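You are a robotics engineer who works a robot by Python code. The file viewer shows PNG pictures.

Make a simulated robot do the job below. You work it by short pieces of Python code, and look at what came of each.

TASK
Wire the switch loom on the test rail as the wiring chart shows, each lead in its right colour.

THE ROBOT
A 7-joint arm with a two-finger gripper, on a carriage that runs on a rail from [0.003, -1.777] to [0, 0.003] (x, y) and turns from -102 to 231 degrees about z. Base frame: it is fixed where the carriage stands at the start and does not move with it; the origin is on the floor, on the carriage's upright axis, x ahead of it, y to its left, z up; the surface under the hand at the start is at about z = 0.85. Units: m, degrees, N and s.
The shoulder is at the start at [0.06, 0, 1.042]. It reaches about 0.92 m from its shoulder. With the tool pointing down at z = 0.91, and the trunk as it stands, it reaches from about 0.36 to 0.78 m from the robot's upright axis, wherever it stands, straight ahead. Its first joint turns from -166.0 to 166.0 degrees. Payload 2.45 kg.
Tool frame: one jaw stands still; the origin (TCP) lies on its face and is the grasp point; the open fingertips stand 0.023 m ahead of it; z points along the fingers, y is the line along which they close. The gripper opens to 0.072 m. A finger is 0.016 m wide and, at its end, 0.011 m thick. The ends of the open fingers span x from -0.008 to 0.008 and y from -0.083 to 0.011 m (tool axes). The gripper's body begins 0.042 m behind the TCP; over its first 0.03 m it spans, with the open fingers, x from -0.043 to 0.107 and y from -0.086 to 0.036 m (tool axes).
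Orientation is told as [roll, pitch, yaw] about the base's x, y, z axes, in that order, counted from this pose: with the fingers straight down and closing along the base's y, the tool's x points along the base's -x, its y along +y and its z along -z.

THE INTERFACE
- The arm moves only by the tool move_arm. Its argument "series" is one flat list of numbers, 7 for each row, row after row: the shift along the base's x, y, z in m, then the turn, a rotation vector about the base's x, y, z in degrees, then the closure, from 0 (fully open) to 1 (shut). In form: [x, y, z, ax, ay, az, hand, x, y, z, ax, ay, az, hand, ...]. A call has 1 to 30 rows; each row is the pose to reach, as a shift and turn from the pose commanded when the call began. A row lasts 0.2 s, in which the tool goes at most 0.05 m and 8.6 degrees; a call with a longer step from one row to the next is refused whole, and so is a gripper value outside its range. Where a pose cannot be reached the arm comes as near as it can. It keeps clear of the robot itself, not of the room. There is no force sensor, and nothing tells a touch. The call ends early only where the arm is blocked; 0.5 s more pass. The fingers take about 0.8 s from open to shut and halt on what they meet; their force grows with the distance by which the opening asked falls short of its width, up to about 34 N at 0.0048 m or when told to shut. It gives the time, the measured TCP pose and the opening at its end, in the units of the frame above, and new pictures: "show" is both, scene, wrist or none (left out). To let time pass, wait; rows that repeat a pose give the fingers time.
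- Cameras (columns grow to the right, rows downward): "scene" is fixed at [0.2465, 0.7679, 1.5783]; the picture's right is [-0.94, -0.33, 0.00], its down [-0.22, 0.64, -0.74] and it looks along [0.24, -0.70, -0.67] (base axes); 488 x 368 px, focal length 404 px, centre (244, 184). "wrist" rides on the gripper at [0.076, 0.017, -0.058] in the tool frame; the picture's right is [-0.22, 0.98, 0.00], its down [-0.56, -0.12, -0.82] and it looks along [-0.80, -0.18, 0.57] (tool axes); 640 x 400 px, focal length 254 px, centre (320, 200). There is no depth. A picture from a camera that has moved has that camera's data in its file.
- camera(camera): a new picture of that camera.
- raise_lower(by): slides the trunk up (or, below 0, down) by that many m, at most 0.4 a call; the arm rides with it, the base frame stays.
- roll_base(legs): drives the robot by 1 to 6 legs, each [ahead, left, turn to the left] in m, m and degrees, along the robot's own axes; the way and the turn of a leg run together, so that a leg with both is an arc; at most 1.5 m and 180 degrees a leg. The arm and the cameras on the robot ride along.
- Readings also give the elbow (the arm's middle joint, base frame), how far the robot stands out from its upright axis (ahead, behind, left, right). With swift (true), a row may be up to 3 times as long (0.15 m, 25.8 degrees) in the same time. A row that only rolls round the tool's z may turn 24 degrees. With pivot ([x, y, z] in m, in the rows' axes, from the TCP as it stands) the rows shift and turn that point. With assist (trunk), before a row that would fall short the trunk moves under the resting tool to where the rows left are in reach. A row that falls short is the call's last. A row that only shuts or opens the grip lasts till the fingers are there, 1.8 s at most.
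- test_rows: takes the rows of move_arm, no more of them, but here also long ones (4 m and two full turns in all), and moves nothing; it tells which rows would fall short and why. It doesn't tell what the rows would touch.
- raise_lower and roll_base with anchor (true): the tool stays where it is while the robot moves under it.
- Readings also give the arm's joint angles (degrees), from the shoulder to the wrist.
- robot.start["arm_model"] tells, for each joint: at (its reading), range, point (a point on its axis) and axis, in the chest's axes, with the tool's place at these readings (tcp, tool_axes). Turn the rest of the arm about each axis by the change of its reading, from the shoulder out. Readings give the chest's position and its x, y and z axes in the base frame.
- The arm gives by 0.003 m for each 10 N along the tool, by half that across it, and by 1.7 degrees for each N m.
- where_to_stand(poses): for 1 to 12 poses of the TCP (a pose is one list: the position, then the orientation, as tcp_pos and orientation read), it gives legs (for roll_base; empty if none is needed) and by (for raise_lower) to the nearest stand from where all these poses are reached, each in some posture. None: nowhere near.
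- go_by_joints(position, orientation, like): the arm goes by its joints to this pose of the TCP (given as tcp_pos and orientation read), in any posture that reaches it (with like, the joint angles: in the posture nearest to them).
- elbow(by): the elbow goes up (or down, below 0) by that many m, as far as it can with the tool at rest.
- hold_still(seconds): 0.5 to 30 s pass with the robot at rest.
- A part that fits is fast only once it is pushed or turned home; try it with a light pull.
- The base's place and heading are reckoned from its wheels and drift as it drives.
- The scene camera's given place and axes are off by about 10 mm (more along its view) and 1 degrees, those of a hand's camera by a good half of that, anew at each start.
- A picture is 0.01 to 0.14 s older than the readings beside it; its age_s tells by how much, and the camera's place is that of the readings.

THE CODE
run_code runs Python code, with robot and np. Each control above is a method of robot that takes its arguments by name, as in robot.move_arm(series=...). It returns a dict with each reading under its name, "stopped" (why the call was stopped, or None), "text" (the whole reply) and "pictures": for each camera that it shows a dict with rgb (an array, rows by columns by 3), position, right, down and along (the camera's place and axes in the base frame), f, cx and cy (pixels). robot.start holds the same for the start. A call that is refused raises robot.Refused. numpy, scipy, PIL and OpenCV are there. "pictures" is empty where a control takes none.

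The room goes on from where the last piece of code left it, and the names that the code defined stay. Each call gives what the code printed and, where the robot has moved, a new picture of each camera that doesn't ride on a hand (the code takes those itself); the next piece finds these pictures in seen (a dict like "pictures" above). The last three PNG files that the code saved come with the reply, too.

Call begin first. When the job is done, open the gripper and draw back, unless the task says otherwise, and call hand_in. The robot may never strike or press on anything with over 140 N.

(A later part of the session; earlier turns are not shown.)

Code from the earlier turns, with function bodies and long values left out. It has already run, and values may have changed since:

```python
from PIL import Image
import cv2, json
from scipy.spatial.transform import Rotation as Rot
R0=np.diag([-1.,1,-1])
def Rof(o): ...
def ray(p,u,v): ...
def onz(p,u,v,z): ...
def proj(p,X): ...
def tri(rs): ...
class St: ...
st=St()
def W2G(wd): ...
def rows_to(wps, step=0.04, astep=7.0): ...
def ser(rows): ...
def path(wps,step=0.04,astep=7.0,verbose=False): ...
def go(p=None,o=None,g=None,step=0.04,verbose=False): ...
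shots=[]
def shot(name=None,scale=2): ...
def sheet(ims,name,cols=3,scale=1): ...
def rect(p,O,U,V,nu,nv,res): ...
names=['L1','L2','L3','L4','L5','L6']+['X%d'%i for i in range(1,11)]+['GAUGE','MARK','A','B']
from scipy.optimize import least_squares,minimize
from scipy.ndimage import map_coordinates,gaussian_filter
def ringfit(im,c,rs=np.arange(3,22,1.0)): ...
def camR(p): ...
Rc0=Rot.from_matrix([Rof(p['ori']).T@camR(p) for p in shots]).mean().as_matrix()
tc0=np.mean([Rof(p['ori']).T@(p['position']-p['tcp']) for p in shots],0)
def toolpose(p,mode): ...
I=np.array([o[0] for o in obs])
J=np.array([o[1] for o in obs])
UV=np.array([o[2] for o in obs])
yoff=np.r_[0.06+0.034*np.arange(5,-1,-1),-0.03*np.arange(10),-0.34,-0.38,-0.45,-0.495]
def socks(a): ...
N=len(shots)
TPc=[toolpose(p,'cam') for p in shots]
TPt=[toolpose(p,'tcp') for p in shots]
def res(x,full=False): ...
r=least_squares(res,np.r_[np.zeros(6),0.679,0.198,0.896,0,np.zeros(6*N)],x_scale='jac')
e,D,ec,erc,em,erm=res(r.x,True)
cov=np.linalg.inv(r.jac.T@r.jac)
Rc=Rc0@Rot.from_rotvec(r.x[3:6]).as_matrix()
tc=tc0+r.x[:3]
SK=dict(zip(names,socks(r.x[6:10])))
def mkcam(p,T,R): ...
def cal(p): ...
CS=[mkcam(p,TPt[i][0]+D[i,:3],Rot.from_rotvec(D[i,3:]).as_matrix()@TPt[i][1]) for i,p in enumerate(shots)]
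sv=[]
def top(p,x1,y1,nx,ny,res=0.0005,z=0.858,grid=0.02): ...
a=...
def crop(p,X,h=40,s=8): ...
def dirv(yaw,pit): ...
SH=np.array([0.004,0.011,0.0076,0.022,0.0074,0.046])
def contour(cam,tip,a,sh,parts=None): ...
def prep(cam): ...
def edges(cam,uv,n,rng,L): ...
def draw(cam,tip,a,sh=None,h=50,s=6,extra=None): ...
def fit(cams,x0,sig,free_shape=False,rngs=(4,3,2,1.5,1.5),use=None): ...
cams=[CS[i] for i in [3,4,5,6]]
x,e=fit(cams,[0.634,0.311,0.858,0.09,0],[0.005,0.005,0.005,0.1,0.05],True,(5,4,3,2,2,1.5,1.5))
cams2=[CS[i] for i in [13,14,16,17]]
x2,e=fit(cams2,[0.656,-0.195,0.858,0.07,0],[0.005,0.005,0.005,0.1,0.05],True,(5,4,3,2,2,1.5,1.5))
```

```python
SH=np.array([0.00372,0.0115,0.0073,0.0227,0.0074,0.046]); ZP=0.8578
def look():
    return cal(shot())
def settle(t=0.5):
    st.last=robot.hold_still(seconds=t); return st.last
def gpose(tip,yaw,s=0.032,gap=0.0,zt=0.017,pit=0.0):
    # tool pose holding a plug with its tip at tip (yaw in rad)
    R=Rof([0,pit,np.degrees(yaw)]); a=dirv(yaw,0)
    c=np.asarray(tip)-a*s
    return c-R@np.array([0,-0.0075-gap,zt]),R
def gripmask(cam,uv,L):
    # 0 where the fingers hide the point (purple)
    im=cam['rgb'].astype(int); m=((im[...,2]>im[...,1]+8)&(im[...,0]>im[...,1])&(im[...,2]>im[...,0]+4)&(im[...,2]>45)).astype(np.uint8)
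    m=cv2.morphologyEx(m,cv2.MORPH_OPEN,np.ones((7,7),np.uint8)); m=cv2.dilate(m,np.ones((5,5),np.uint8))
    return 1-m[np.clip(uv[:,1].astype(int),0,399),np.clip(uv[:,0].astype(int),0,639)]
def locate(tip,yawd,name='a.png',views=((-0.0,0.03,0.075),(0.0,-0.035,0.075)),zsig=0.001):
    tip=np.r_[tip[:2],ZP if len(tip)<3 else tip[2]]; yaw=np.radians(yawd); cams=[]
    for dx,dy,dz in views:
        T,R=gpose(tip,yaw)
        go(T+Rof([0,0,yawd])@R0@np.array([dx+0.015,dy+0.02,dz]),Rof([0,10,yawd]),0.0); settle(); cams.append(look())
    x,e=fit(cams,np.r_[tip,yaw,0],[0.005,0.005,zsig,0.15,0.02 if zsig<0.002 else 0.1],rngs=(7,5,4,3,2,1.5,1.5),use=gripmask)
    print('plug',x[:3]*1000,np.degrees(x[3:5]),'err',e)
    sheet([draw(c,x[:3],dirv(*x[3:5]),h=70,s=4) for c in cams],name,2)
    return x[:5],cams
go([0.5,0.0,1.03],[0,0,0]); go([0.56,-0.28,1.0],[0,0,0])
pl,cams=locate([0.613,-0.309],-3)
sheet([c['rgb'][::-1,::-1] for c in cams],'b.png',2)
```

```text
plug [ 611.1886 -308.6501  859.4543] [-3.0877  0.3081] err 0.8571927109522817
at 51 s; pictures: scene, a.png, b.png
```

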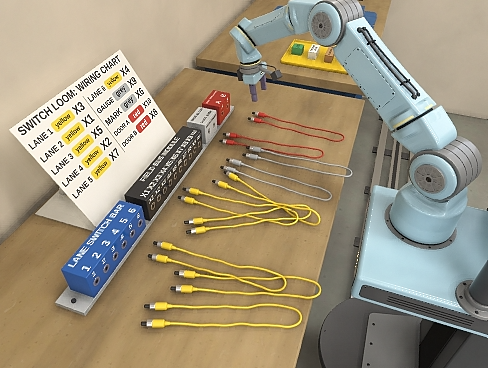

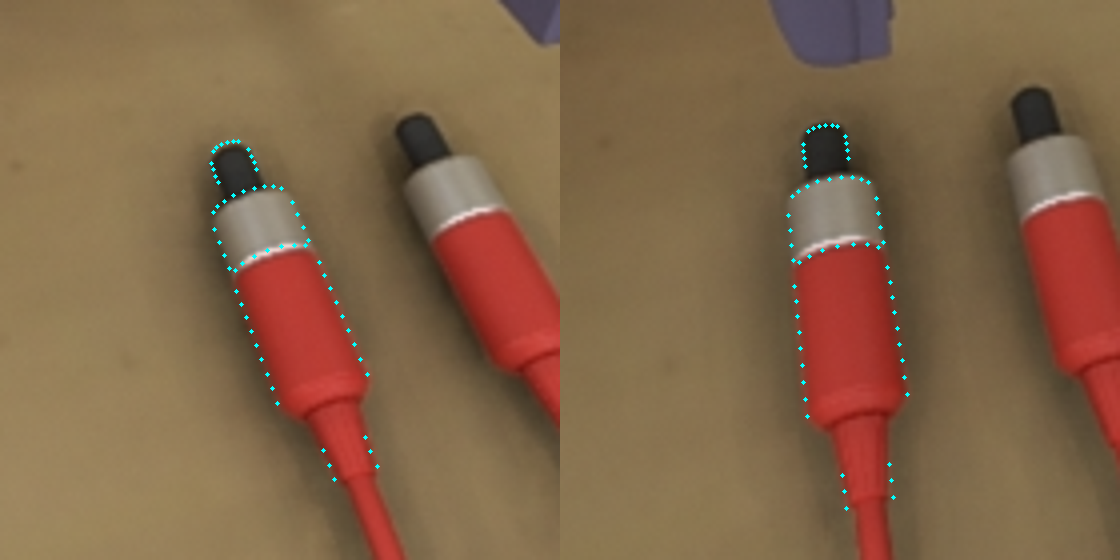

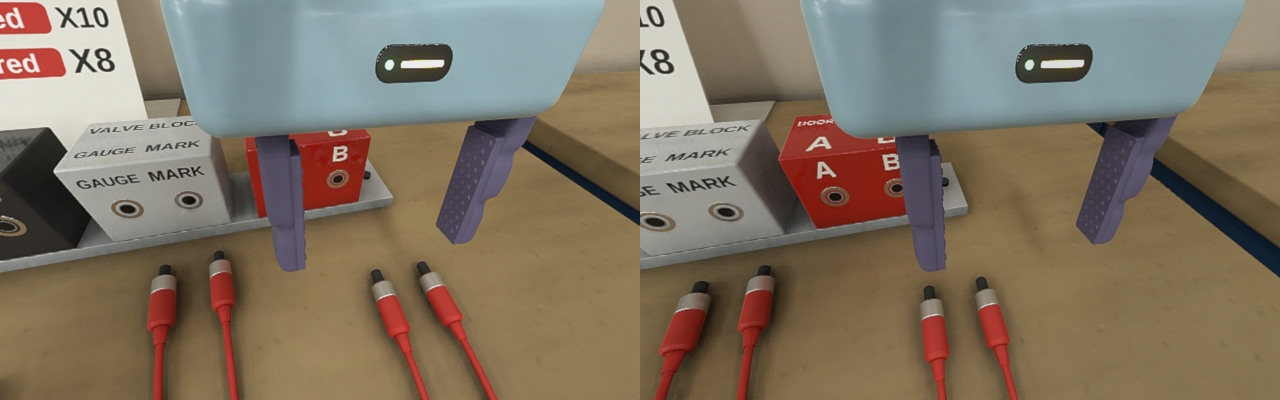

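```python
def fit1(c,pl,zsig=1e-4,rngs=(5,4,3,2,1.5,1.5)):
    x,e=fit([c],np.r_[pl[:2],ZP,pl[3],0],[0.005,0.005,zsig,0.15,0.003],rngs=rngs,use=gripmask); return x[:5],e
xs=[fit1(c,pl) for c in cams]; print(xs); pl=np.mean([x[0] for x in xs],0)
T,R=gpose(pl[:3],pl[3],gap=0.003)
go(T+[0,0,0.04],R,W2G(0.022)); settle(); c=look(); x,e=fit1(c,pl); print(x,e,st.last['grip_width'])
ims_=[draw(c,x[:3],dirv(*x[3:5]),h=80,s=4)]
go(T+[0,0,0.015],R,step=0.015); settle(); c2=look(); x2,e=fit1(c2,x); print(x2,e)
ims_+=[draw(c2,x2[:3],dirv(*x2[3:5]),h=80,s=4)]
sheet(ims_,'a.png',2); Image.fromarray(c2['rgb'][::-1,::-1]).resize((1280,800)).save('b.png')
```

```text
[(array([ 0.6111, -0.3093,  0.8578, -0.0547,  0.0011]), np.float64(0.42361209374327224)), (array([ 0.6123, -0.3087,  0.8578, -0.0544,  0.0009]), np.float64(0.3792535525574979))]
[ 0.6121 -0.3081  0.8578 -0.0586  0.0009] 0.4640216412723861 0.0225
[ 0.6116 -0.3095  0.8578 -0.0604  0.0017] 0.6264395585119145
at 54 s; pictures: scene, a.png, b.png
```

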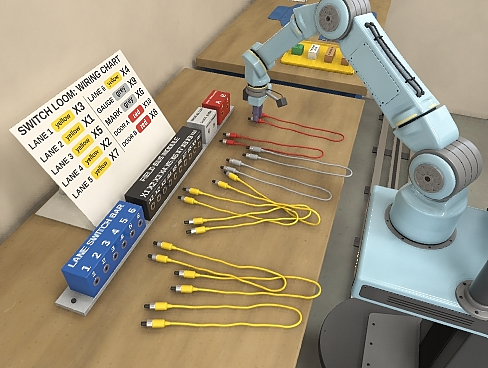

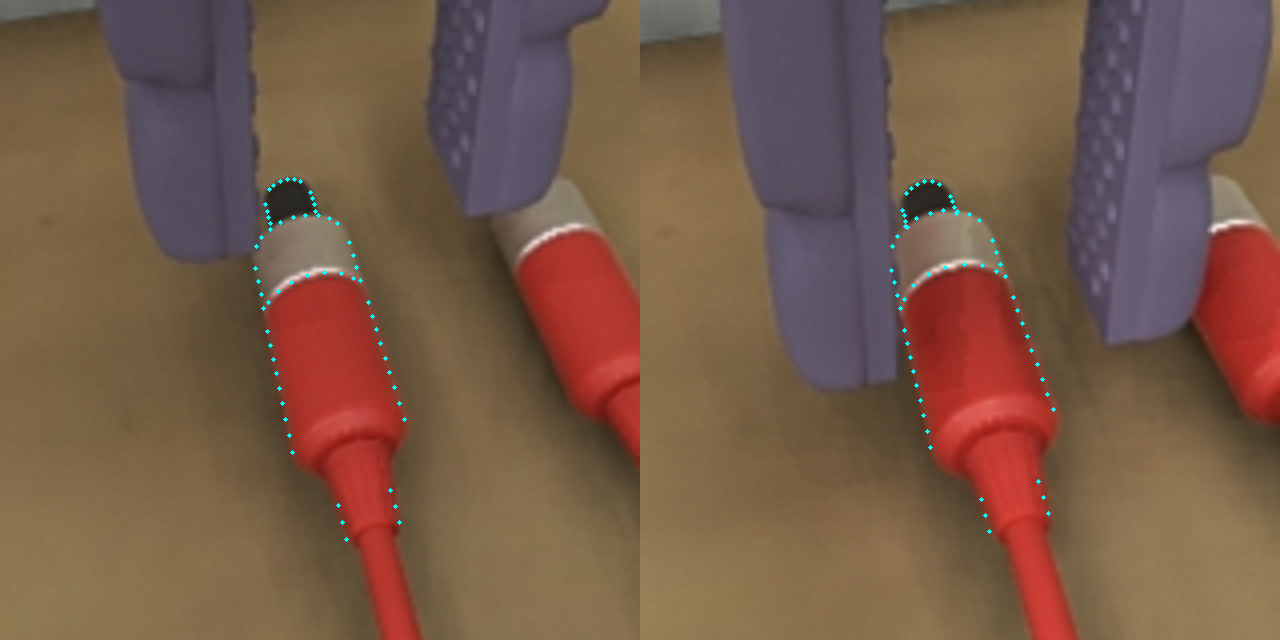

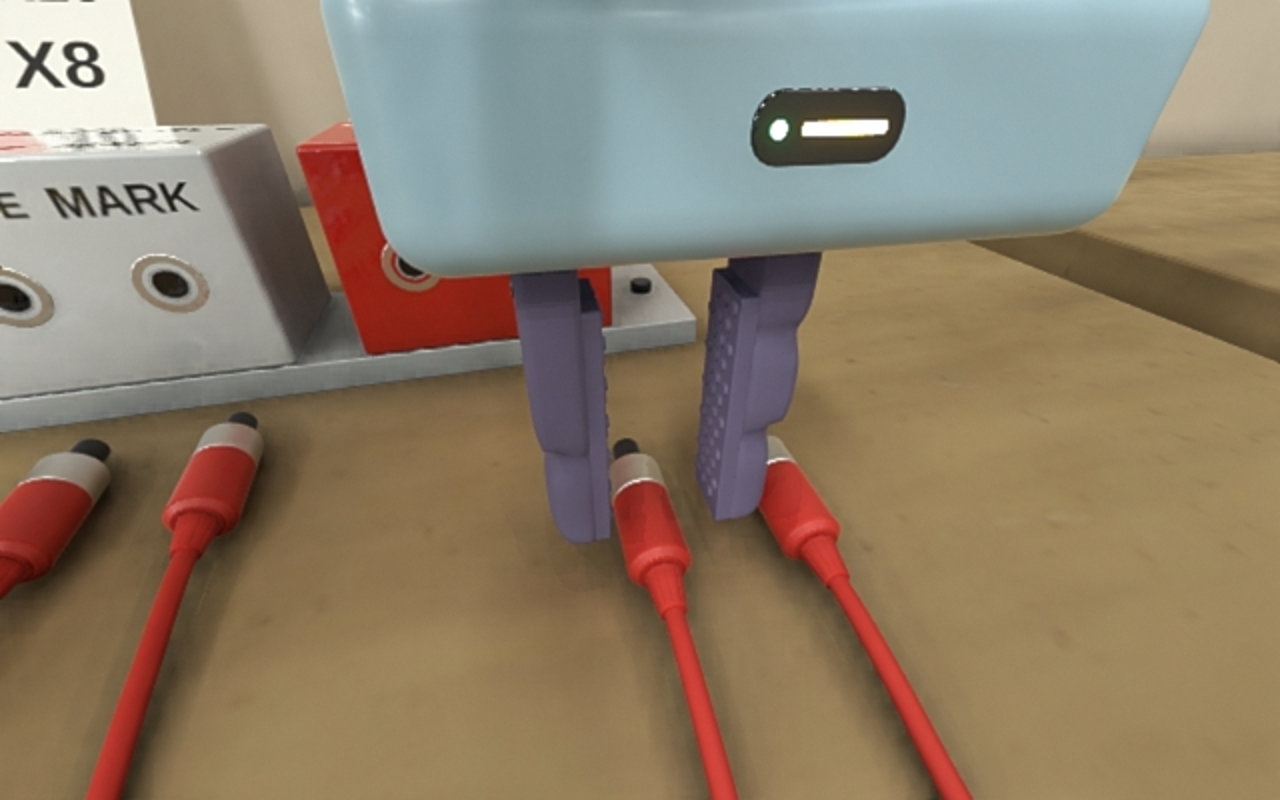

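```python
TCAM=mkcam(dict(f=254.1,cx=320.,cy=200.),np.zeros(3),np.eye(3))
print((np.array([640,400])-proj(TCAM,np.array([[0.008,0,0.023],[0.008,-0.0225,0.023],[0.008,-0.072,0.023],[-0.008,-0.072,0.023]])))*2)
pl=(x+x2+pl)/3
T,R=gpose(pl[:3],pl[3],gap=0.003); go(T,R,step=0.008)
T,R=gpose(pl[:3],pl[3],gap=0.0007); go(T,R); settle(); print(st.last['tcp_pos'],T)
go(g=W2G(0.013)); go(g=1.0); settle(); print(st.last['grip_width'],st.last['tcp_pos'])
def hcam(p): # camera in a hand frame: x ahead, y left, z up (R0 applied)
    return mkcam(p,np.zeros(3),R0)
def inhand(p,x0=(0.032,-0.0073,-0.017,0,0),sig=(0.0015,0.0004,0.001,0.01,0.04)):
    c=hcam(p); x,e=fit([c],x0,sig,rngs=(6,4,3,2,1.5,1.5),use=gripmask)
    print('in hand',x[:3]*1000,np.degrees(x[3:5]),'err %.2f'%e)
    return x[:5],draw(c,x[:3],dirv(*x[3:5]),h=70,s=5)
h0,i0=inhand(shot())
go(st.p+[0,0,0.04],step=0.015); settle(); p=shot('b.png'); h,i1=inhand(p); print(st.last['grip_width'])
sheet([i0,i1],'a.png',2)
```

```text
[[612.4012 539.8402]
 [709.3193 523.7856]
 [901.4229 491.9635]
 [864.7348 450.7038]]
[0.5803, -0.2981, 0.8742] [ 0.5803 -0.2988  0.8748]
0.0138 [0.5803, -0.2982, 0.8741]
in hand [ 31.8256  -7.2161 -15.5716] [0.1545 0.4482] err 0.55
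in hand [ 31.8635  -7.2578 -15.5961] [0.1138 0.3291] err 0.62
0.0138
at 59 s; pictures: scene, b.png, a.png
```

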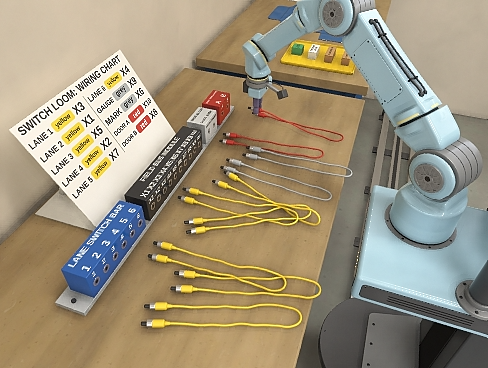

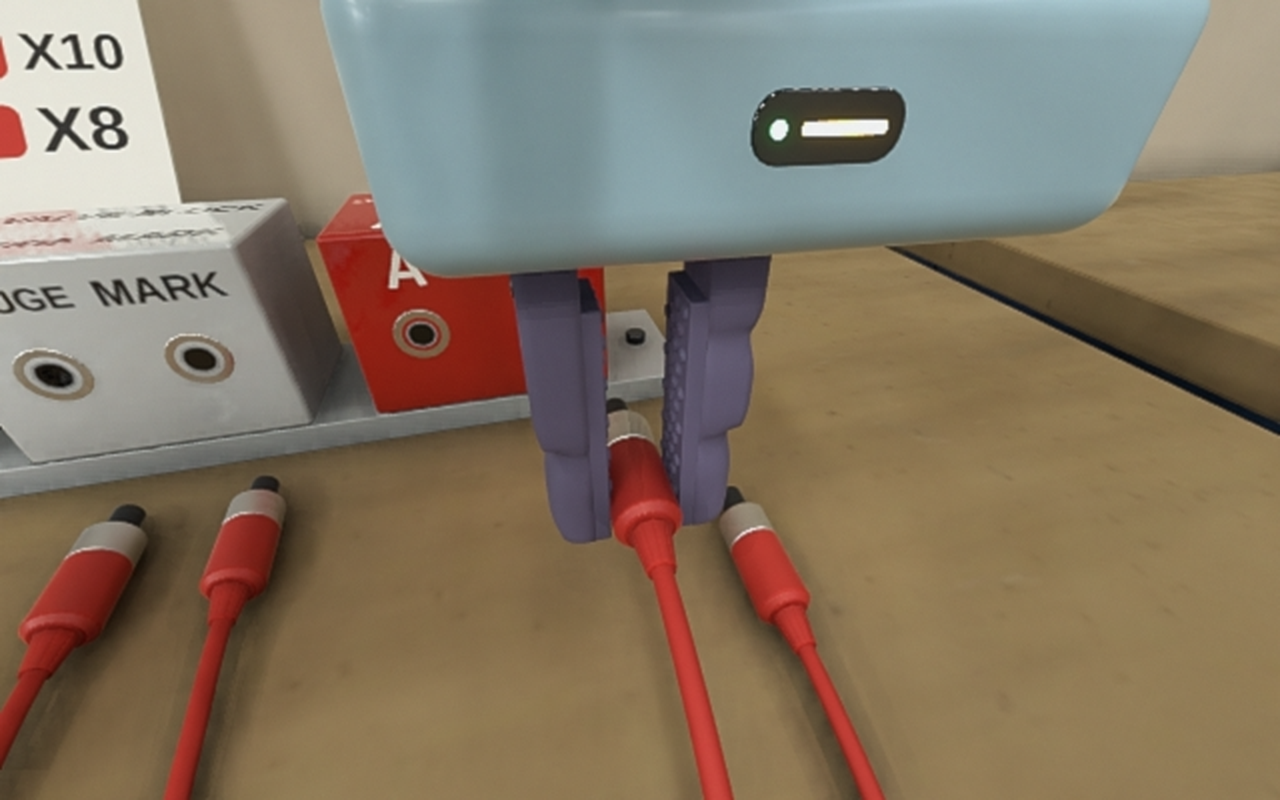

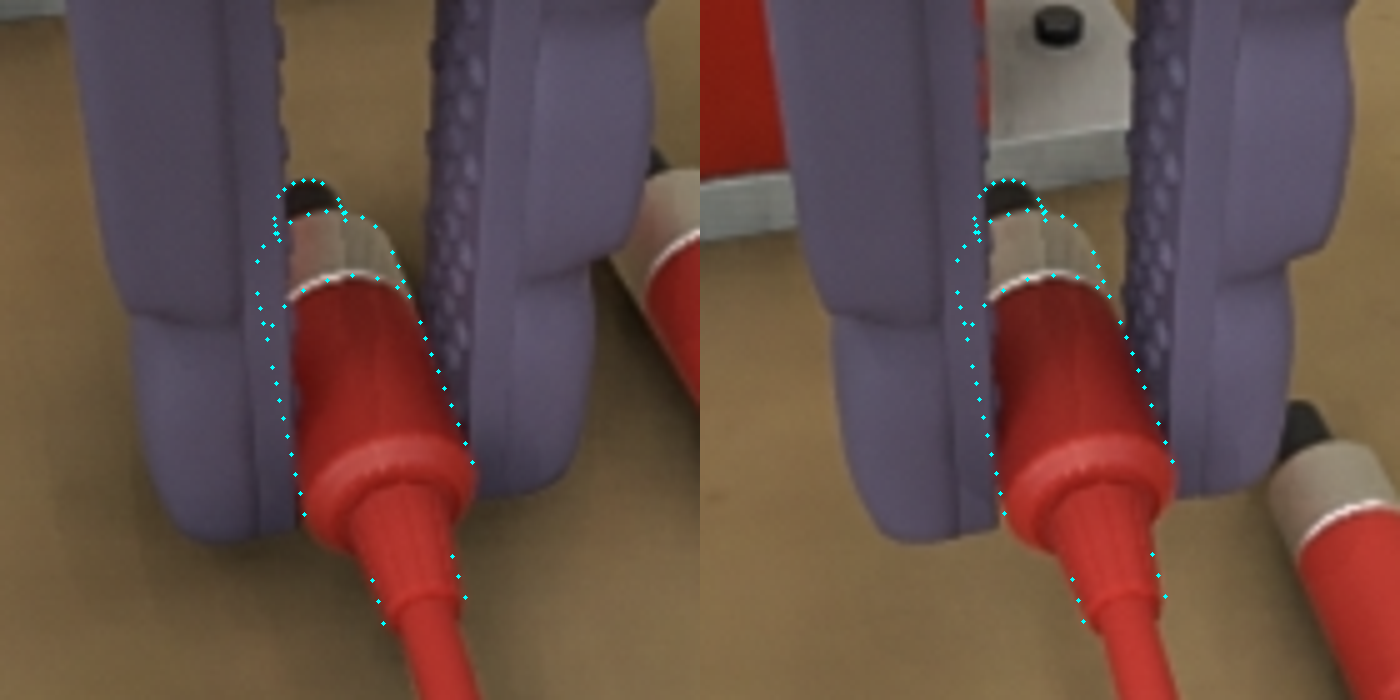

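```python
FU=np.array([np.sin(0.00142),-np.cos(0.00142),0]);FV=np.array([0,0,-1.]);RS=0.00025
# static mask of gripper body (original image orientation)
def occl(cam):
    im=cam['rgb'].astype(int)
    m=((im[...,2]>im[...,1]+8)&(im[...,0]>im[...,1])&(im[...,2]>im[...,0]+4)&(im[...,2]>45)).astype(np.uint8)
    m=cv2.morphologyEx(m,cv2.MORPH_OPEN,np.ones((7,7),np.uint8))
    poly=(np.array([640,400])-np.array([[320,0],[385,250],[430,280],[1090,235],[1125,195],[1212,0]])/2).astype(np.int32)
    cv2.fillPoly(m,[poly],1); return cv2.dilate(m,np.ones((5,5),np.uint8))
def patch(cam,C,hw,hh,img=None):
    c=cam if img is None else dict(cam,rgb=img)
    return rect(c,C-FU*hw*RS-FV*hh*RS,FU,FV,2*hw+1,2*hh+1,RS)
FEAT={}
for n in names:
    for kind,dz,hw,hh in [('r',0,44,44),('l',0.0235,52,30)]:
        C=SK[n]+[0,0,dz]; cand=[]
        for c in CS:
            if 'free' not in c: c['free']=((1-occl(c))*255).astype(np.uint8)
            if patch(c,C,hw,hh,c['free']).min()<200: continue
            uv=proj(c,np.array([C,C+FU*0.001,C+FV*0.001])); ar=abs(np.linalg.det(uv[1:]-uv[0]))
            cand.append((ar,patch(c,C,hw,hh).astype(np.float32)))
        cand.sort(key=lambda t:-t[0])
        FEAT[n,kind]=(C,hw,hh,np.mean([t[1] for t in cand[:2]],0).astype(np.uint8))
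def gray(a): return cv2.GaussianBlur(a.astype(np.float32)@np.array([.4,.45,.15],np.float32),(0,0),1.2)
filled=set()
def pnp(p,verbose=True):
    c=cal(p); free=((1-occl(c))*255).astype(np.uint8); Xs=[];U=[];Wt=[];us=[]
    for (n,k),(C,hw,hh,tp) in FEAT.items():
        if k=='r' and n in filled: continue
        if np.linalg.norm(C-c['position'])>0.28: continue
        if patch(c,C,hw,hh,free).min()<200: continue
        m=cv2.matchTemplate(gray(patch(c,C,hw+14,hh+14)),gray(tp),cv2.TM_CCOEFF_NORMED)
        v,u=np.unravel_index(m.argmax(),m.shape)
        if m.max()<0.8 or min(u,v)<1 or max(u,v)>27: continue
        du=0.5*(m[v,u-1]-m[v,u+1])/(m[v,u-1]-2*m[v,u]+m[v,u+1]);dv=0.5*(m[v-1,u]-m[v+1,u])/(m[v-1,u]-2*m[v,u]+m[v+1,u])
        Xs.append(C);U.append(proj(c,C+FU*(u+du-14)*RS+FV*(v+dv-14)*RS));us.append(n+k)
    if len(Xs)==0:
        print('no features'); return c
    Xs=np.array(Xs);U=np.array(U)
    def mk(z): return mkcam(p,c['T']+z[:3]*0.0004,Rot.from_rotvec(z[3:]*0.0007).as_matrix()@c['R'])
    def f(z):
        o=(proj(mk(z),Xs)-U).ravel()/0.15; return np.r_[np.sign(o)*np.sqrt(4*np.log1p(o**2/4)),z]
    r=least_squares(f,np.zeros(6)); r=least_squares(f,r.x); q=mk(r.x)
    if verbose: print('pnp n=%d rms %.2f shift'%(len(Xs),np.sqrt(((proj(q,Xs)-U)**2).mean())),np.round(r.x[:3]*0.4,2),end=' | ')
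    return q
def tipof(c,h): return c['T']+c['R']@R0@h[:3]
AX=dirv(0.00142,0)
def aim(n,h,back):
    Rh=Rot.from_euler('ZY',[h[3],-h[4]]).as_matrix()
    R=Rot.from_euler('z',0.00142).as_matrix()@Rh.T@R0
    return SK[n]-AX*back-R@R0@h[:3],R
def ringpts(n): 
    t=np.linspace(0,2*np.pi,24,endpoint=False)[:,None]; return SK[n]+0.009*(np.cos(t)*FU+np.sin(t)*FV)
def servo(n,h,back,tol=0.0003,it=4):
    for i in range(it):
        settle(); c=pnp(shot()); e=SK[n]-AX*back-tipof(c,h); print('err',np.round(e*1000,2))
        if np.abs(e[1:]).max()<tol or i==it-1: break
        go(st.p+e*np.array([0.8,0.9,0.9]))
    return c,e
def viewc(c,h,n,hh=70,s=5):
    return draw(c,tipof(c,h),c['R']@R0@dirv(*h[3:5]),h=hh,s=s,extra=ringpts(n))
h=np.array([0.0323,-0.00727,-0.0159,0,0.003])
T,R=aim('B',h,0.015);go(T,R,step=0.02)
T,R=aim('B',h,0.005);go(T,R,step=0.01)
c,e=servo('B',h,0.005)
Image.fromarray(viewc(c,h,'B')).save('a.png');Image.fromarray(c['rgb'][::-1,::-1]).resize((1280,800)).save('b.png')
```

```text
pnp n=4 rms 0.19 shift [-0.04  0.29  0.43] | err [ 0.88 -0.57  0.35]
pnp n=3 rms 0.09 shift [-0.46  0.82  0.21] | err [-0.78 -0.06 -0.33]
pnp n=3 rms 0.09 shift [-0.46  0.8   0.19] | err [-0.79 -0.04 -0.37]
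pnp n=4 rms 0.18 shift [-0.3   0.01 -0.17] | err [ 0.61  0.4  -0.56]
at 64 s; pictures: scene, a.png, b.png
```

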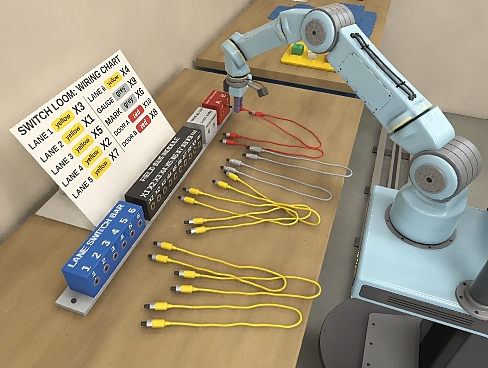

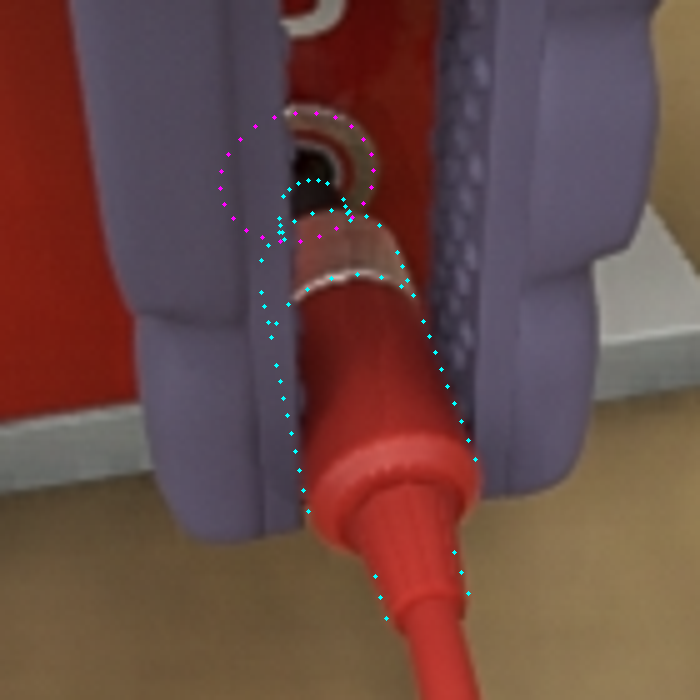

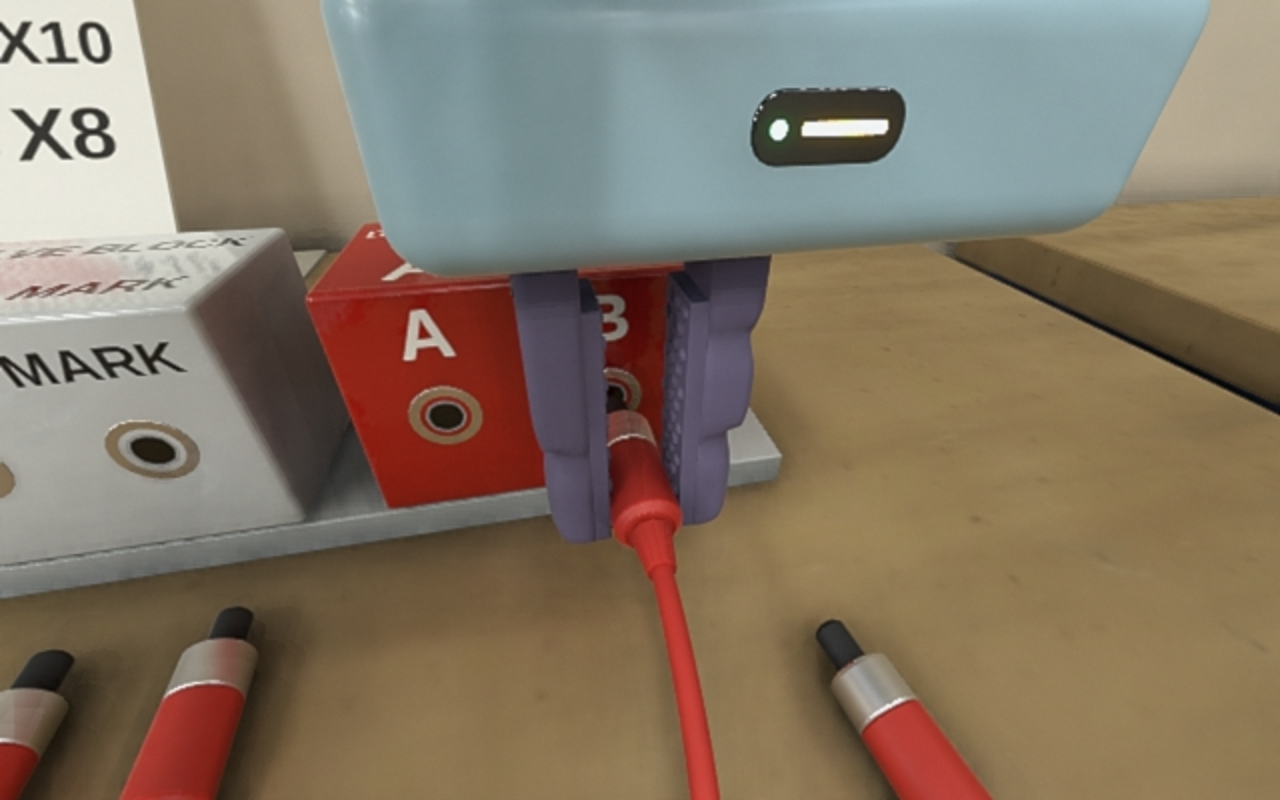

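```python
p0=st.p.copy(); vs=[]
for d in [0.004,0.007,0.010,0.013,0.0155]:
    go(p0+AX*d+np.array([0,0.0002,-0.0003]),step=0.002); settle(); p=shot(); c=pnp(p)
    print('d',d,'tip',np.round((tipof(c,h)-SK['B'])*1000,2),'cmd-act',np.round((st.p-c['T'])*1000,2),st.last['orientation'],st.last['grip_width'])
    vs.append(viewc(c,h,'B',50,6))
    if (st.p-c['T'])[0]>0.003: break
sheet(vs,'a.png',3)
```

```text
pnp n=3 rms 0.10 shift [ 0.58 -0.17  0.58] | d 0.004 tip [-1.73 -0.08 -0.44] cmd-act [ 0.12 -0.41 -0.24] [-0.1, 0.3, 0.0] 0.0138
pnp n=3 rms 0.11 shift [ 0.43 -0.11  0.2 ] | d 0.007 tip [ 1.77  0.11 -0.15] cmd-act [-0.34 -0.57 -0.48] [-0.1, 0.2, 0.0] 0.0138
pnp n=3 rms 0.13 shift [ 0.4   0.02 -0.42] | d 0.01 tip [ 3.83  0.06 -0.2 ] cmd-act [ 0.55 -0.51 -0.52] [-0.1, 0.3, 0.0] 0.0138
pnp n=3 rms 0.11 shift [0.45 0.08 0.24] | d 0.013 tip [ 6.13  0.06 -0.09] cmd-act [ 1.26 -0.56 -0.6 ] [-0.1, 0.3, -0.1] 0.0138
pnp n=3 rms 0.10 shift [-0.   -0.33 -0.2 ] | d 0.0155 tip [ 7.17  0.11 -0.05] cmd-act [ 2.65 -0.7  -0.75] [-0.1, 0.5, -0.2] 0.0138
at 70 s; pictures: scene, a.png
```

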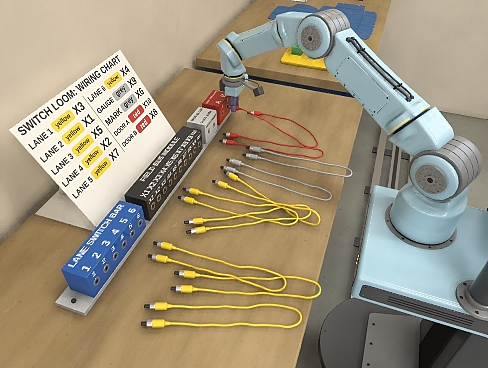

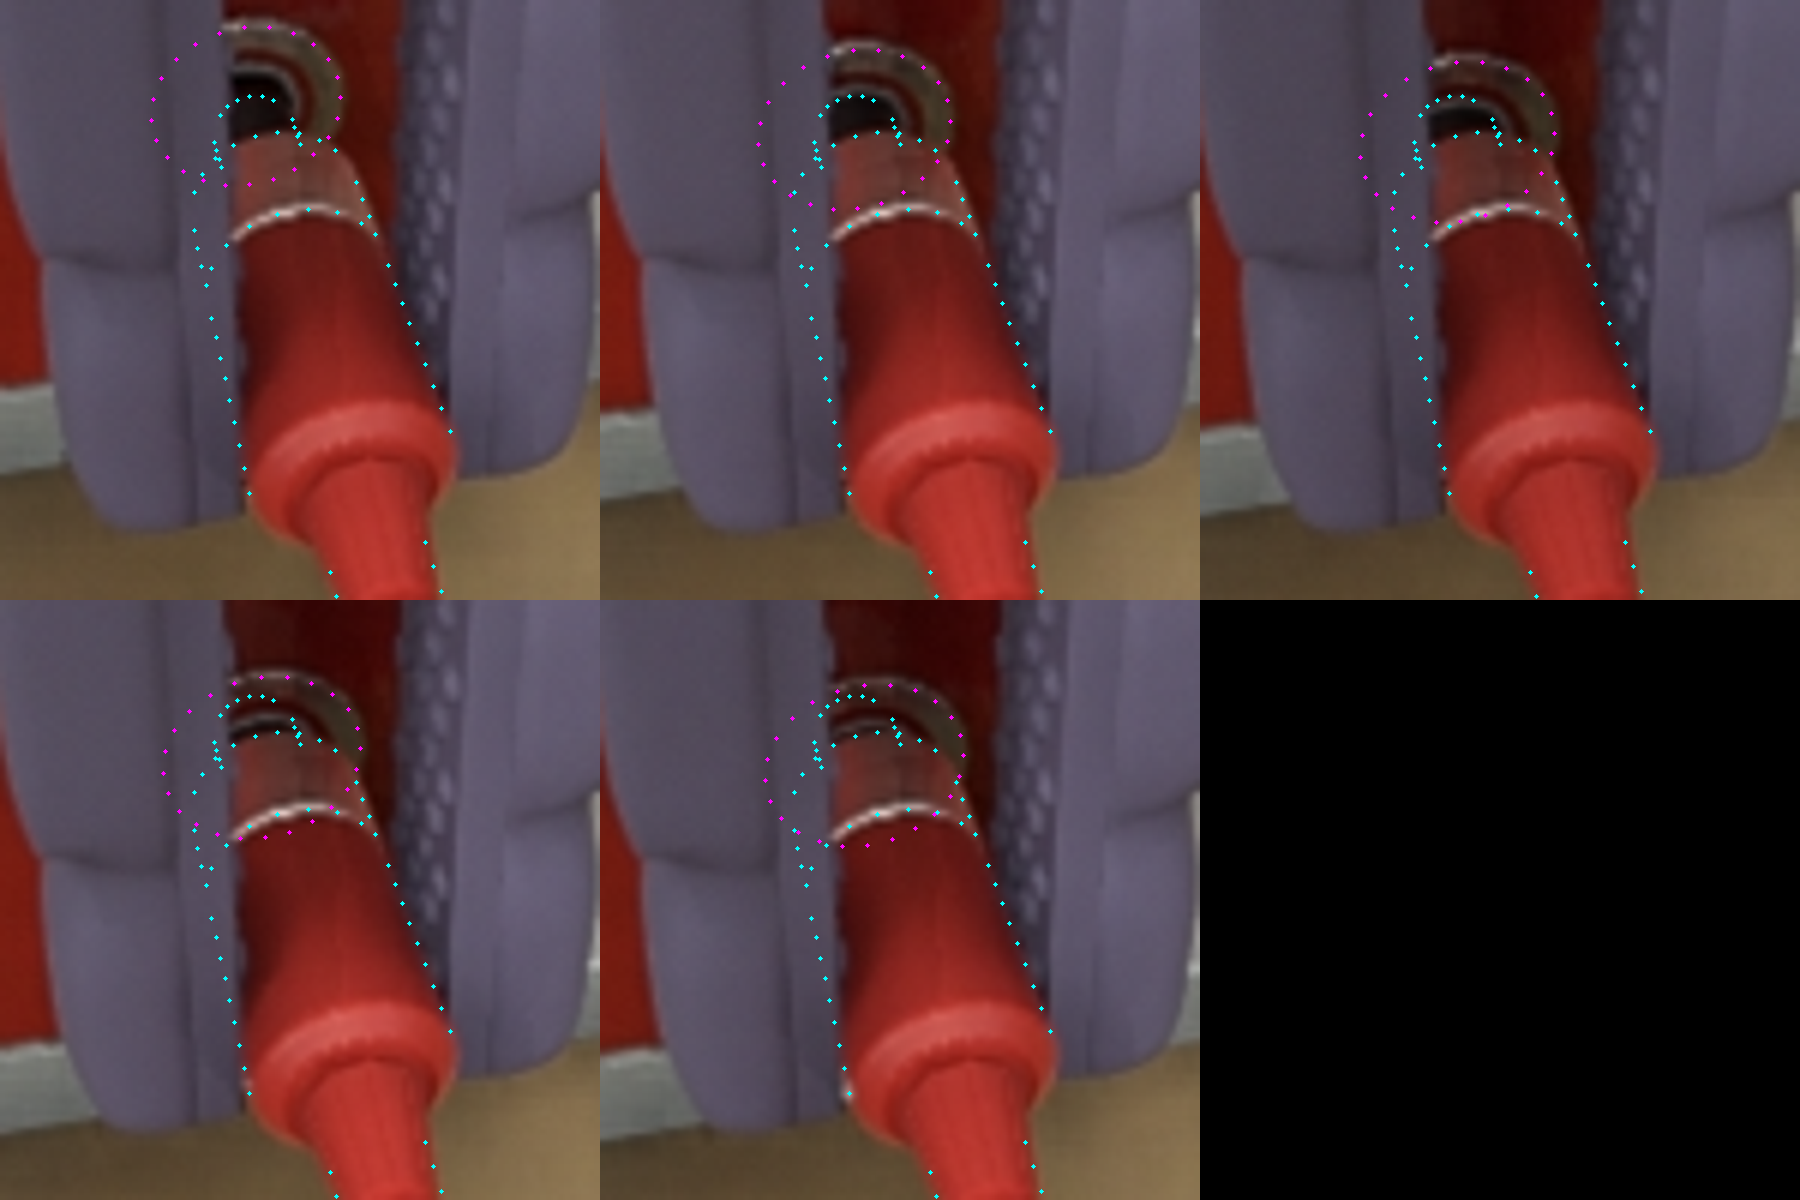

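```python
vs=[]
for d in [0.017,0.0185,0.020,0.0215]:
    go(p0+AX*d+np.array([0,0.0004,0.0]),step=0.002); settle(); p=shot(); c=pnp(p)
    print('d',d,'tip',np.round((tipof(c,h)-SK['B'])*1000,2),'cmd-act',np.round((st.p-c['T'])*1000,2),st.last['orientation'],st.last['grip_width'])
    vs.append(viewc(c,h,'B',50,6))
    if (st.p-c['T'])[0]>0.0045: break
sheet(vs,'a.png',2)
```

```text
pnp n=3 rms 0.12 shift [-0.37  0.13  0.05] | d 0.017 tip [ 7.8   0.19 -0.23] cmd-act [ 3.45 -0.53 -0.41] [0.0, 0.8, -0.2] 0.0138
pnp n=3 rms 0.13 shift [ 0.24  0.29 -0.22] | d 0.0185 tip [10.    0.09 -0.21] cmd-act [ 2.77 -0.37 -0.44] [0.0, 0.8, -0.1] 0.0131
pnp n=3 rms 0.12 shift [0.46 0.49 1.01] | d 0.02 tip [12.18  0.1  -0.23] cmd-act [ 2.12 -0.41 -0.33] [-0.1, 0.7, -0.1] 0.0131
pnp n=3 rms 0.12 shift [0.4  0.52 1.03] | d 0.0215 tip [12.15  0.09 -0.23] cmd-act [ 3.63 -0.44 -0.35] [-0.1, 0.7, -0.2] 0.0131
at 74 s; pictures: scene, a.png
```

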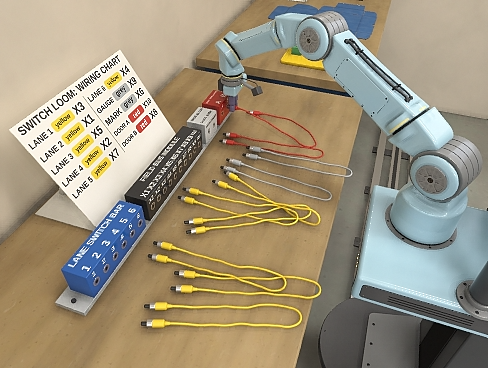

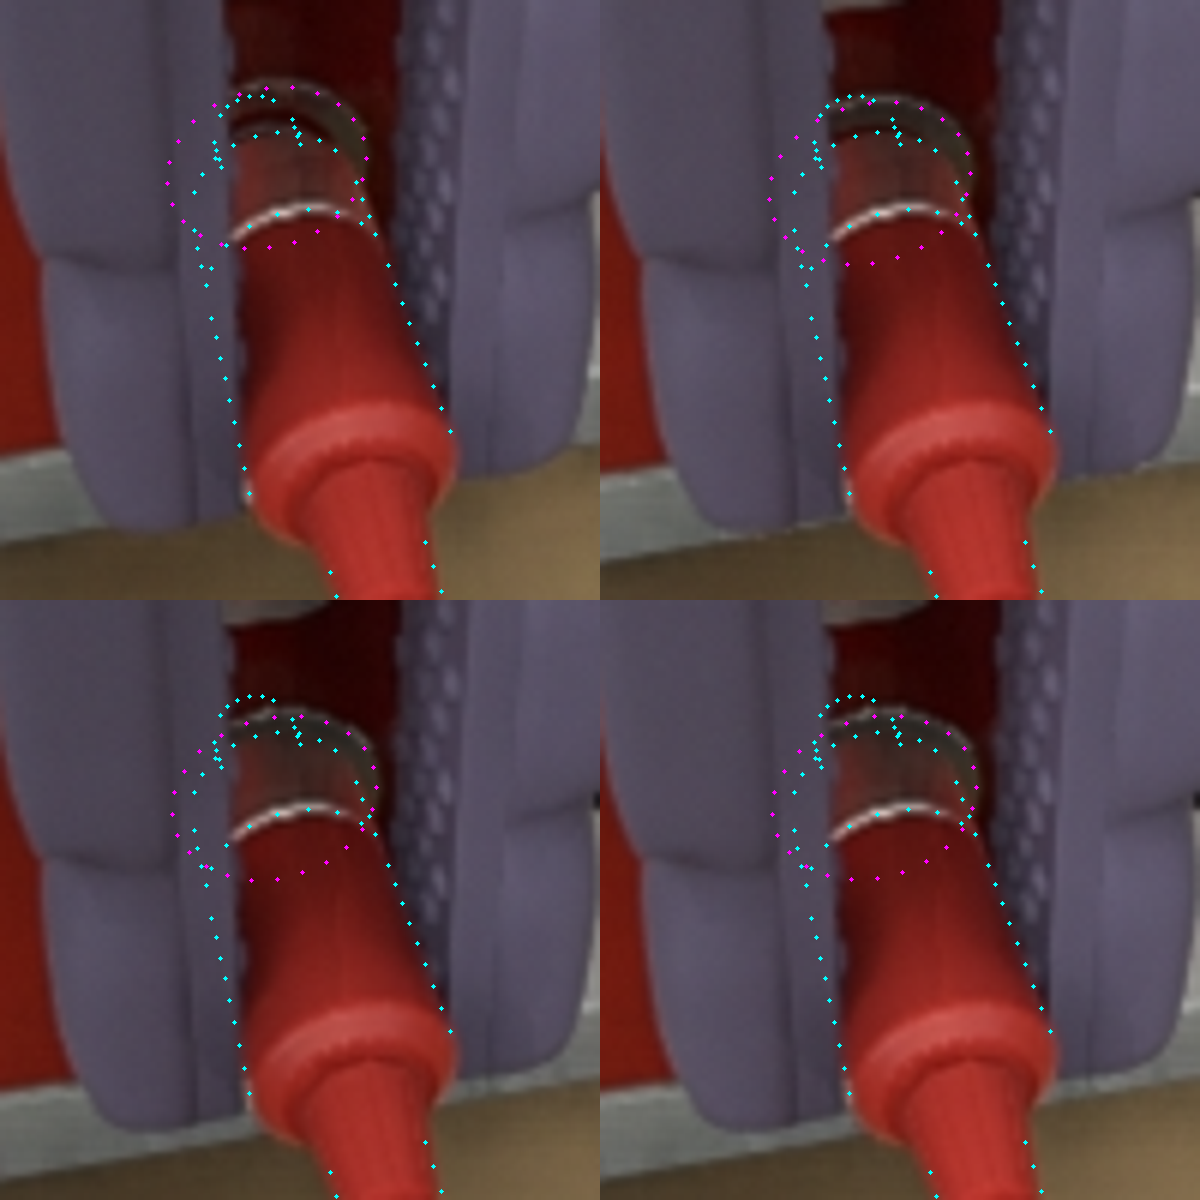

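```python
for d in [0.018,0.0165]:
    go(p0+AX*d+np.array([0,0.0006,0.0002]),step=0.002); settle(); p=shot(); c=pnp(p)
    print('d',d,'tip',np.round((tipof(c,h)-SK['B'])*1000,2),'cmd-act',np.round((st.p-c['T'])*1000,2),st.last['orientation'],st.last['grip_width'])
go(p0+AX*0.018+np.array([0,0.0006,0.0002]))
go(g=W2G(0.018)); settle(); print(st.last['grip_width'])
go(st.p+[0,0.0013,0]); go(st.p+[0,0,0.035],step=0.012); settle(); filled.add('B')
c1=pnp(shot())
go([0.60,-0.25,0.98],[0,15,0],0.0); settle(); c2=pnp(shot('b.png'))
x,e=fit([c1,c2],np.r_[SK['B']+AX*0.012,0,0],[0.002,0.001,0.001,0.05,0.05],use=lambda c,uv,L:gripmask(c,uv,L)*np.isin(L,[2,4,5,6]))
print((x[:3]-SK['B'])*1000,np.degrees(x[3:5]),e)
sheet([draw(c,x[:3],dirv(*x[3:5]),h=50,s=6,extra=ringpts('B')) for c in (c1,c2)],'a.png',2)
```

```text
pnp n=3 rms 0.20 shift [0.53 1.74 0.67] | d 0.018 tip [12.13  0.03 -0.2 ] cmd-act [ 0.25 -0.11 -0.02] [-0.1, 0.4, 0.0] 0.0134
pnp n=3 rms 0.18 shift [0.53 1.77 0.67] | d 0.0165 tip [12.08  0.03 -0.15] cmd-act [-1.17 -0.09 -0.04] [-0.1, 0.3, 0.0] 0.0134
0.0186
pnp n=4 rms 0.22 shift [0.18 0.56 0.04] | pnp n=6 rms 0.07 shift [0.49 0.96 0.52] | [11.8014 -0.3782  0.4263] [-0.4146  2.029 ] 0.5730137862682664
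at 81 s; pictures: scene, b.png, a.png
```

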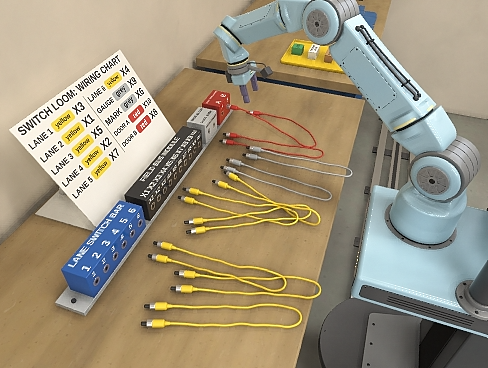

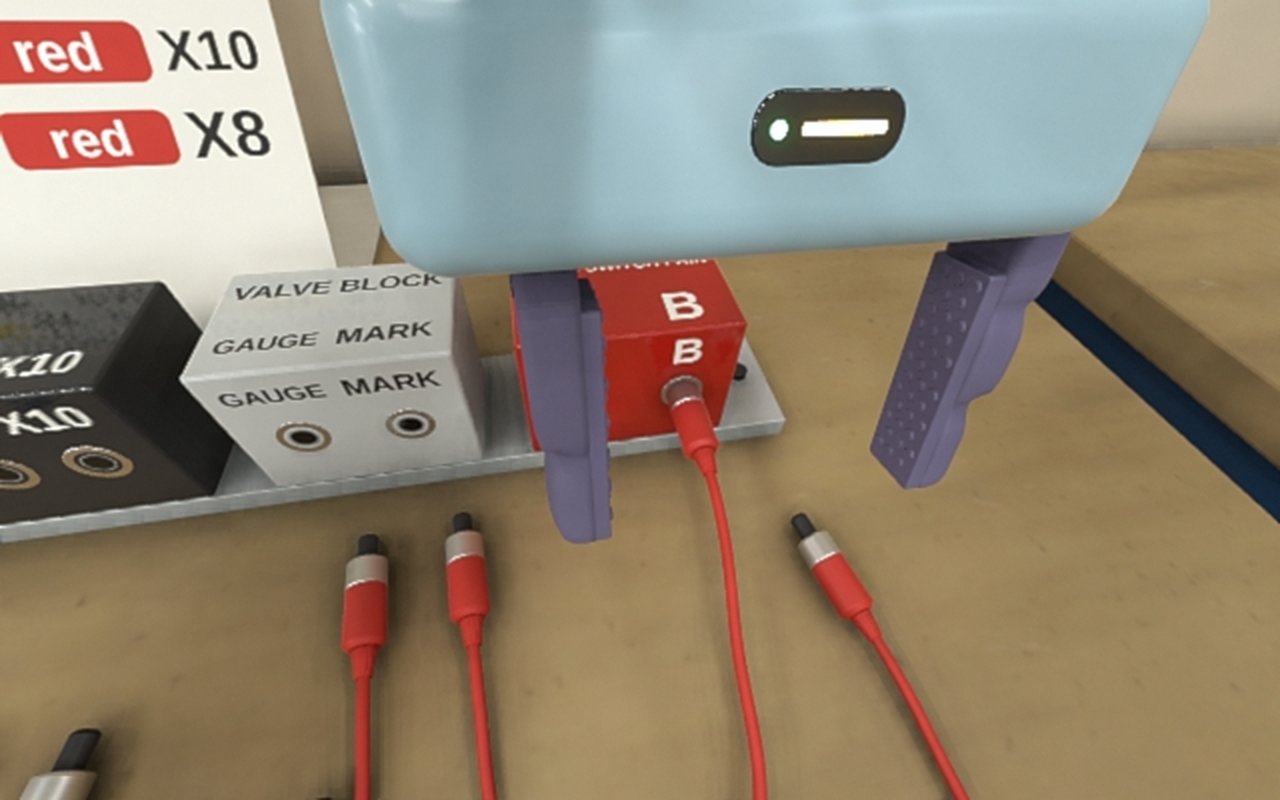

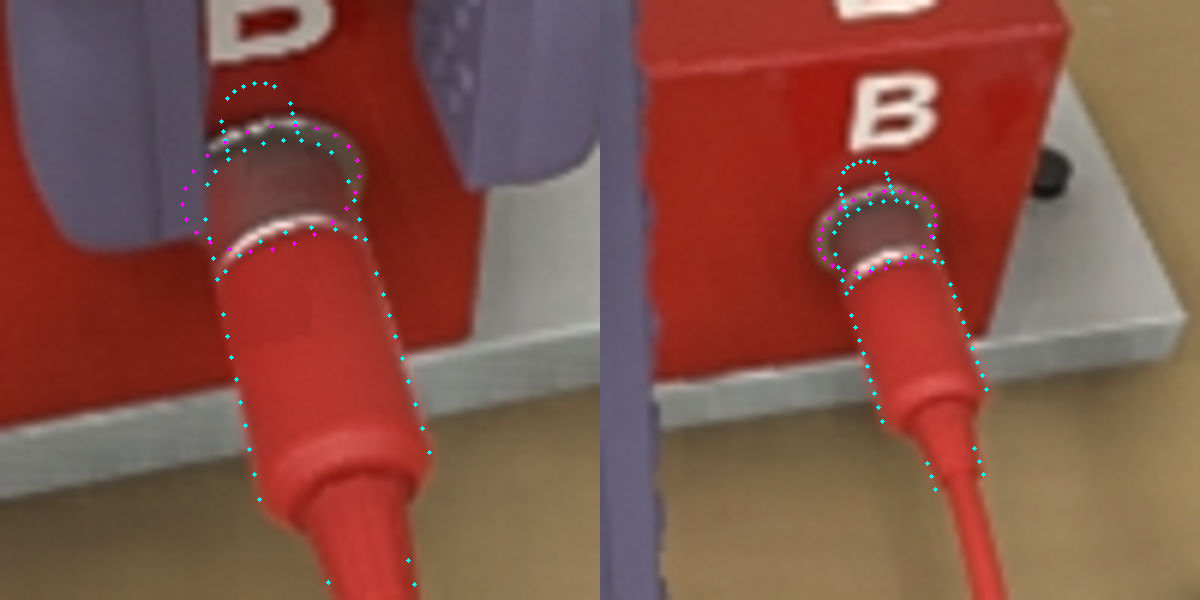

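```python
ZT=0.965
def upto(z=ZT):
    if st.p[2]<z-1e-4: go([st.p[0],st.p[1],z],step=0.02)
def coarse(c,tip,yaw,rng=0.008,yr=8):
    F=prep(c); best=[]
    for dyaw in np.radians(np.arange(-yr,yr+.1,2)):
        a=dirv(yaw+dyaw,0)
        for dx in np.arange(-rng,rng+1e-6,0.001):
            for dy in np.arange(-rng,rng+1e-6,0.004):
                t=np.array([tip[0]+dx,tip[1]+dy,tip[2]])-dirv(yaw,0)*0.03+a*0.03
                uv,n,L=contour(c,t,a,SH); sh=proj(c,t-a*0.03+[0,0.001,0])-proj(c,t-a*0.03)
                for k in (-1.5,-0.5,0.5,1.5):
                    q=uv+sh*k
                    ix=lambda q:(np.clip(q[:,1].astype(int),0,399),np.clip(q[:,0].astype(int),0,639))
                    g=np.linalg.norm(F[ix(q+1.5*n)]-F[ix(q-1.5*n)],axis=1)
                    best.append((np.minimum(g,50).mean(),t[0],t[1]+k*0.001,yaw+dyaw))
    b=max(best); return np.array([b[1],b[2],tip[2],b[3],0])
def hover(tip,yawd,name='c.png',z=ZP,free=False,rng=0.006,s=0.032):
    tip=np.r_[tip[:2],z]; yaw=np.radians(yawd)
    T,R=gpose(tip,yaw,gap=0.003,s=s); upto()
    go([T[0],T[1],max(ZT,st.p[2])],R,W2G(0.022)); go(T-dirv(yaw,0)*0.012+[0,0,0.062],step=0.02); settle(); c=pnp(shot(),False)
    pl=coarse(c,tip,yaw,rng)
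    if free: x,e=fit([c],pl,[0.005,0.005,0.004,0.15,0.1],rngs=(4,3,2,1.5,1.5),use=gripmask); pl=x[:5]
    else: pl,e=fit1(c,pl,rngs=(3,2,1.5,1.5))
    print('plug',pl[:3]*1000,np.degrees(pl[3:5]),'err %.2f'%e)
    showhover(c,pl,name,s); st.hc=c
    return pl
def showhover(c,pl,name,s=0.032,op=0.022,gap=0.003):
    im=cv2.resize(c['rgb'],None,fx=2,fy=2,interpolation=cv2.INTER_CUBIC)
    for q in contour(c,pl[:3],dirv(*pl[3:5]),SH)[0]: cv2.circle(im,(int(q[0]*2),int(q[1]*2)),1,(0,255,255),-1)
    T,R=gpose(pl[:3],pl[3],gap=gap,s=s)
    for y0,y1 in[(0,0.011),(-op-0.011,-op)]:
        P=np.array([T+R@np.array([x,y,0.021]) for x,y in[(-.008,y0),(.008,y0),(.008,y1),(-.008,y1)]])
        cv2.polylines(im,[(proj(c,P)*2).astype(np.int32)],True,(255,0,255),1)
    Image.fromarray(im[::-1,::-1]).save(name)
def pick(pl,s=0.032,op=0.022,gap=0.003,lift=0.04,zt=0.017):
    T,R=gpose(pl[:3],pl[3],gap=gap,s=s,zt=zt)
    go(T+[0,0,0.045],R,W2G(op),step=0.02); go(T+[0,0,0.012],step=0.012); go(T,step=0.006)
    T,R=gpose(pl[:3],pl[3],gap=0.0007,s=s,zt=zt); go(T,R); settle(); print('down err',(np.array(st.last['tcp_pos'])-T)*1000)
    go(g=W2G(0.013)); go(g=1.0)
    go(st.p+[0,0,lift],step=0.012); settle(); gw=st.last['grip_width']; print('grip',gw)
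    h,im=inhand(shot(),x0=(s,-0.0073,-zt+0.0005,0,0)); st.him=im
    if not 0.012<gw<0.0155:
        Image.fromarray(im).save('a.png'); raise RuntimeError('grip width')
    return h
def carry(n,h,xc=0.60,z=ZT+0.01,over=0.0):
    T,R=aim(n,h,0.008); upto(z)
    if abs(T[1]-st.p[1])>0.05:
        x=min(xc,max(st.p[0],0.55))
        path([([x,st.p[1],z],None,None),([x,T[1]+over,z],R,None)],step=0.025)
    go([T[0],T[1],z],R,step=0.02); go([T[0],T[1],T[2]+0.035],step=0.015); settle()
    h2,im=inhand(shot(),x0=(h[0],-0.0073,h[2],0,h[4]),sig=(0.0007,0.0003,0.0007,0.007,0.04)); st.him=im
    return h2
def insert(n,h,name='a.png'):
    T,R=aim(n,h,0.008); go(T,R,step=0.012)
    T,R=aim(n,h,0.004); go(T,R,step=0.004); settle(); c=pnp(shot())
    e=SK[n]-AX*0.004-tipof(c,h); print('err',np.round(e*1000,2)); vs=[st.him[::1,::1],viewc(c,h,n)]
    p0=st.p+e*np.array([0.5,0.8,0.8])+AX*0.004
    def stp(d,stepv=0.002):
        go(p0+AX*d,step=stepv); settle(); c=pnp(shot(),False); t=tipof(c,h)-SK[n]; lag=st.p-c['T']
        print(' d %.1f'%(d*1000),'tip',np.round(t*1000,2),'lag',np.round(lag*1000,2),st.last['orientation'],st.last['grip_width']); return c,t,lag
    c,t,lag=stp(-0.0015)
    p0[1:]-=0.7*t[1:]
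    c,t,lag=stp(0.004)
    if t[0]<0.002:
        vs.append(viewc(c,h,n)); go(p0-AX*0.004); sheet(vs,name,3,0.8); raise RuntimeError('did not enter')
    p0[1:]=(c['T']-lag*0)[1:]*0.5+p0[1:]*0.5-AX[1:]*0.002
    base=t[0]+lag[0]-0.004
    d=0.0157-base; c,t,lag=stp(d)
    for k in range(3):
        if t[0]>0.011 and k>0 and abs(t[0]-tp)<0.0004: break
        if lag[0]>0.0055: break
        tp=t[0]; d+=0.001; c,t,lag=stp(d)
    vs.append(viewc(c,h,n)); tseat=t[0]; dn=d-lag[0]
    c,t,lag=stp(dn-0.0012); go(p0+AX*(dn+0.0002))
    sheet(vs,name,3,0.8)
    if tseat<0.0108 or tseat-t[0]>0.0006: raise RuntimeError('not seated')
def release(n,name='b.png',op=0.018,dy=0.0013):
    go(g=W2G(op)); go(st.p+[0,dy,0]); go(st.p+[0,0,0.035],step=0.01); settle(); filled.add(n)
    c=pnp(shot(),False)
    x,e=fit([c],np.r_[SK[n]+AX*0.012,0,0.02],[0.002,0.0003,0.0003,0.03,0.02],use=lambda c,uv,L:gripmask(c,uv,L)*np.isin(L,[2,4,5,6]))
    print('seated',n,np.round((x[:3]-SK[n])*1000,2),np.degrees(x[3:5]),'%.2f'%e)
    Image.fromarray(c['rgb'][::-1,::-1]).resize((960,600),Image.LANCZOS).save(name); upto()
pl=hover([0.653,-0.157],5)
```

```text
plug [ 652.2712 -156.8785  857.8089] [5.4328 0.0428] err 0.40
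at 84 s; pictures: scene, c.png
```

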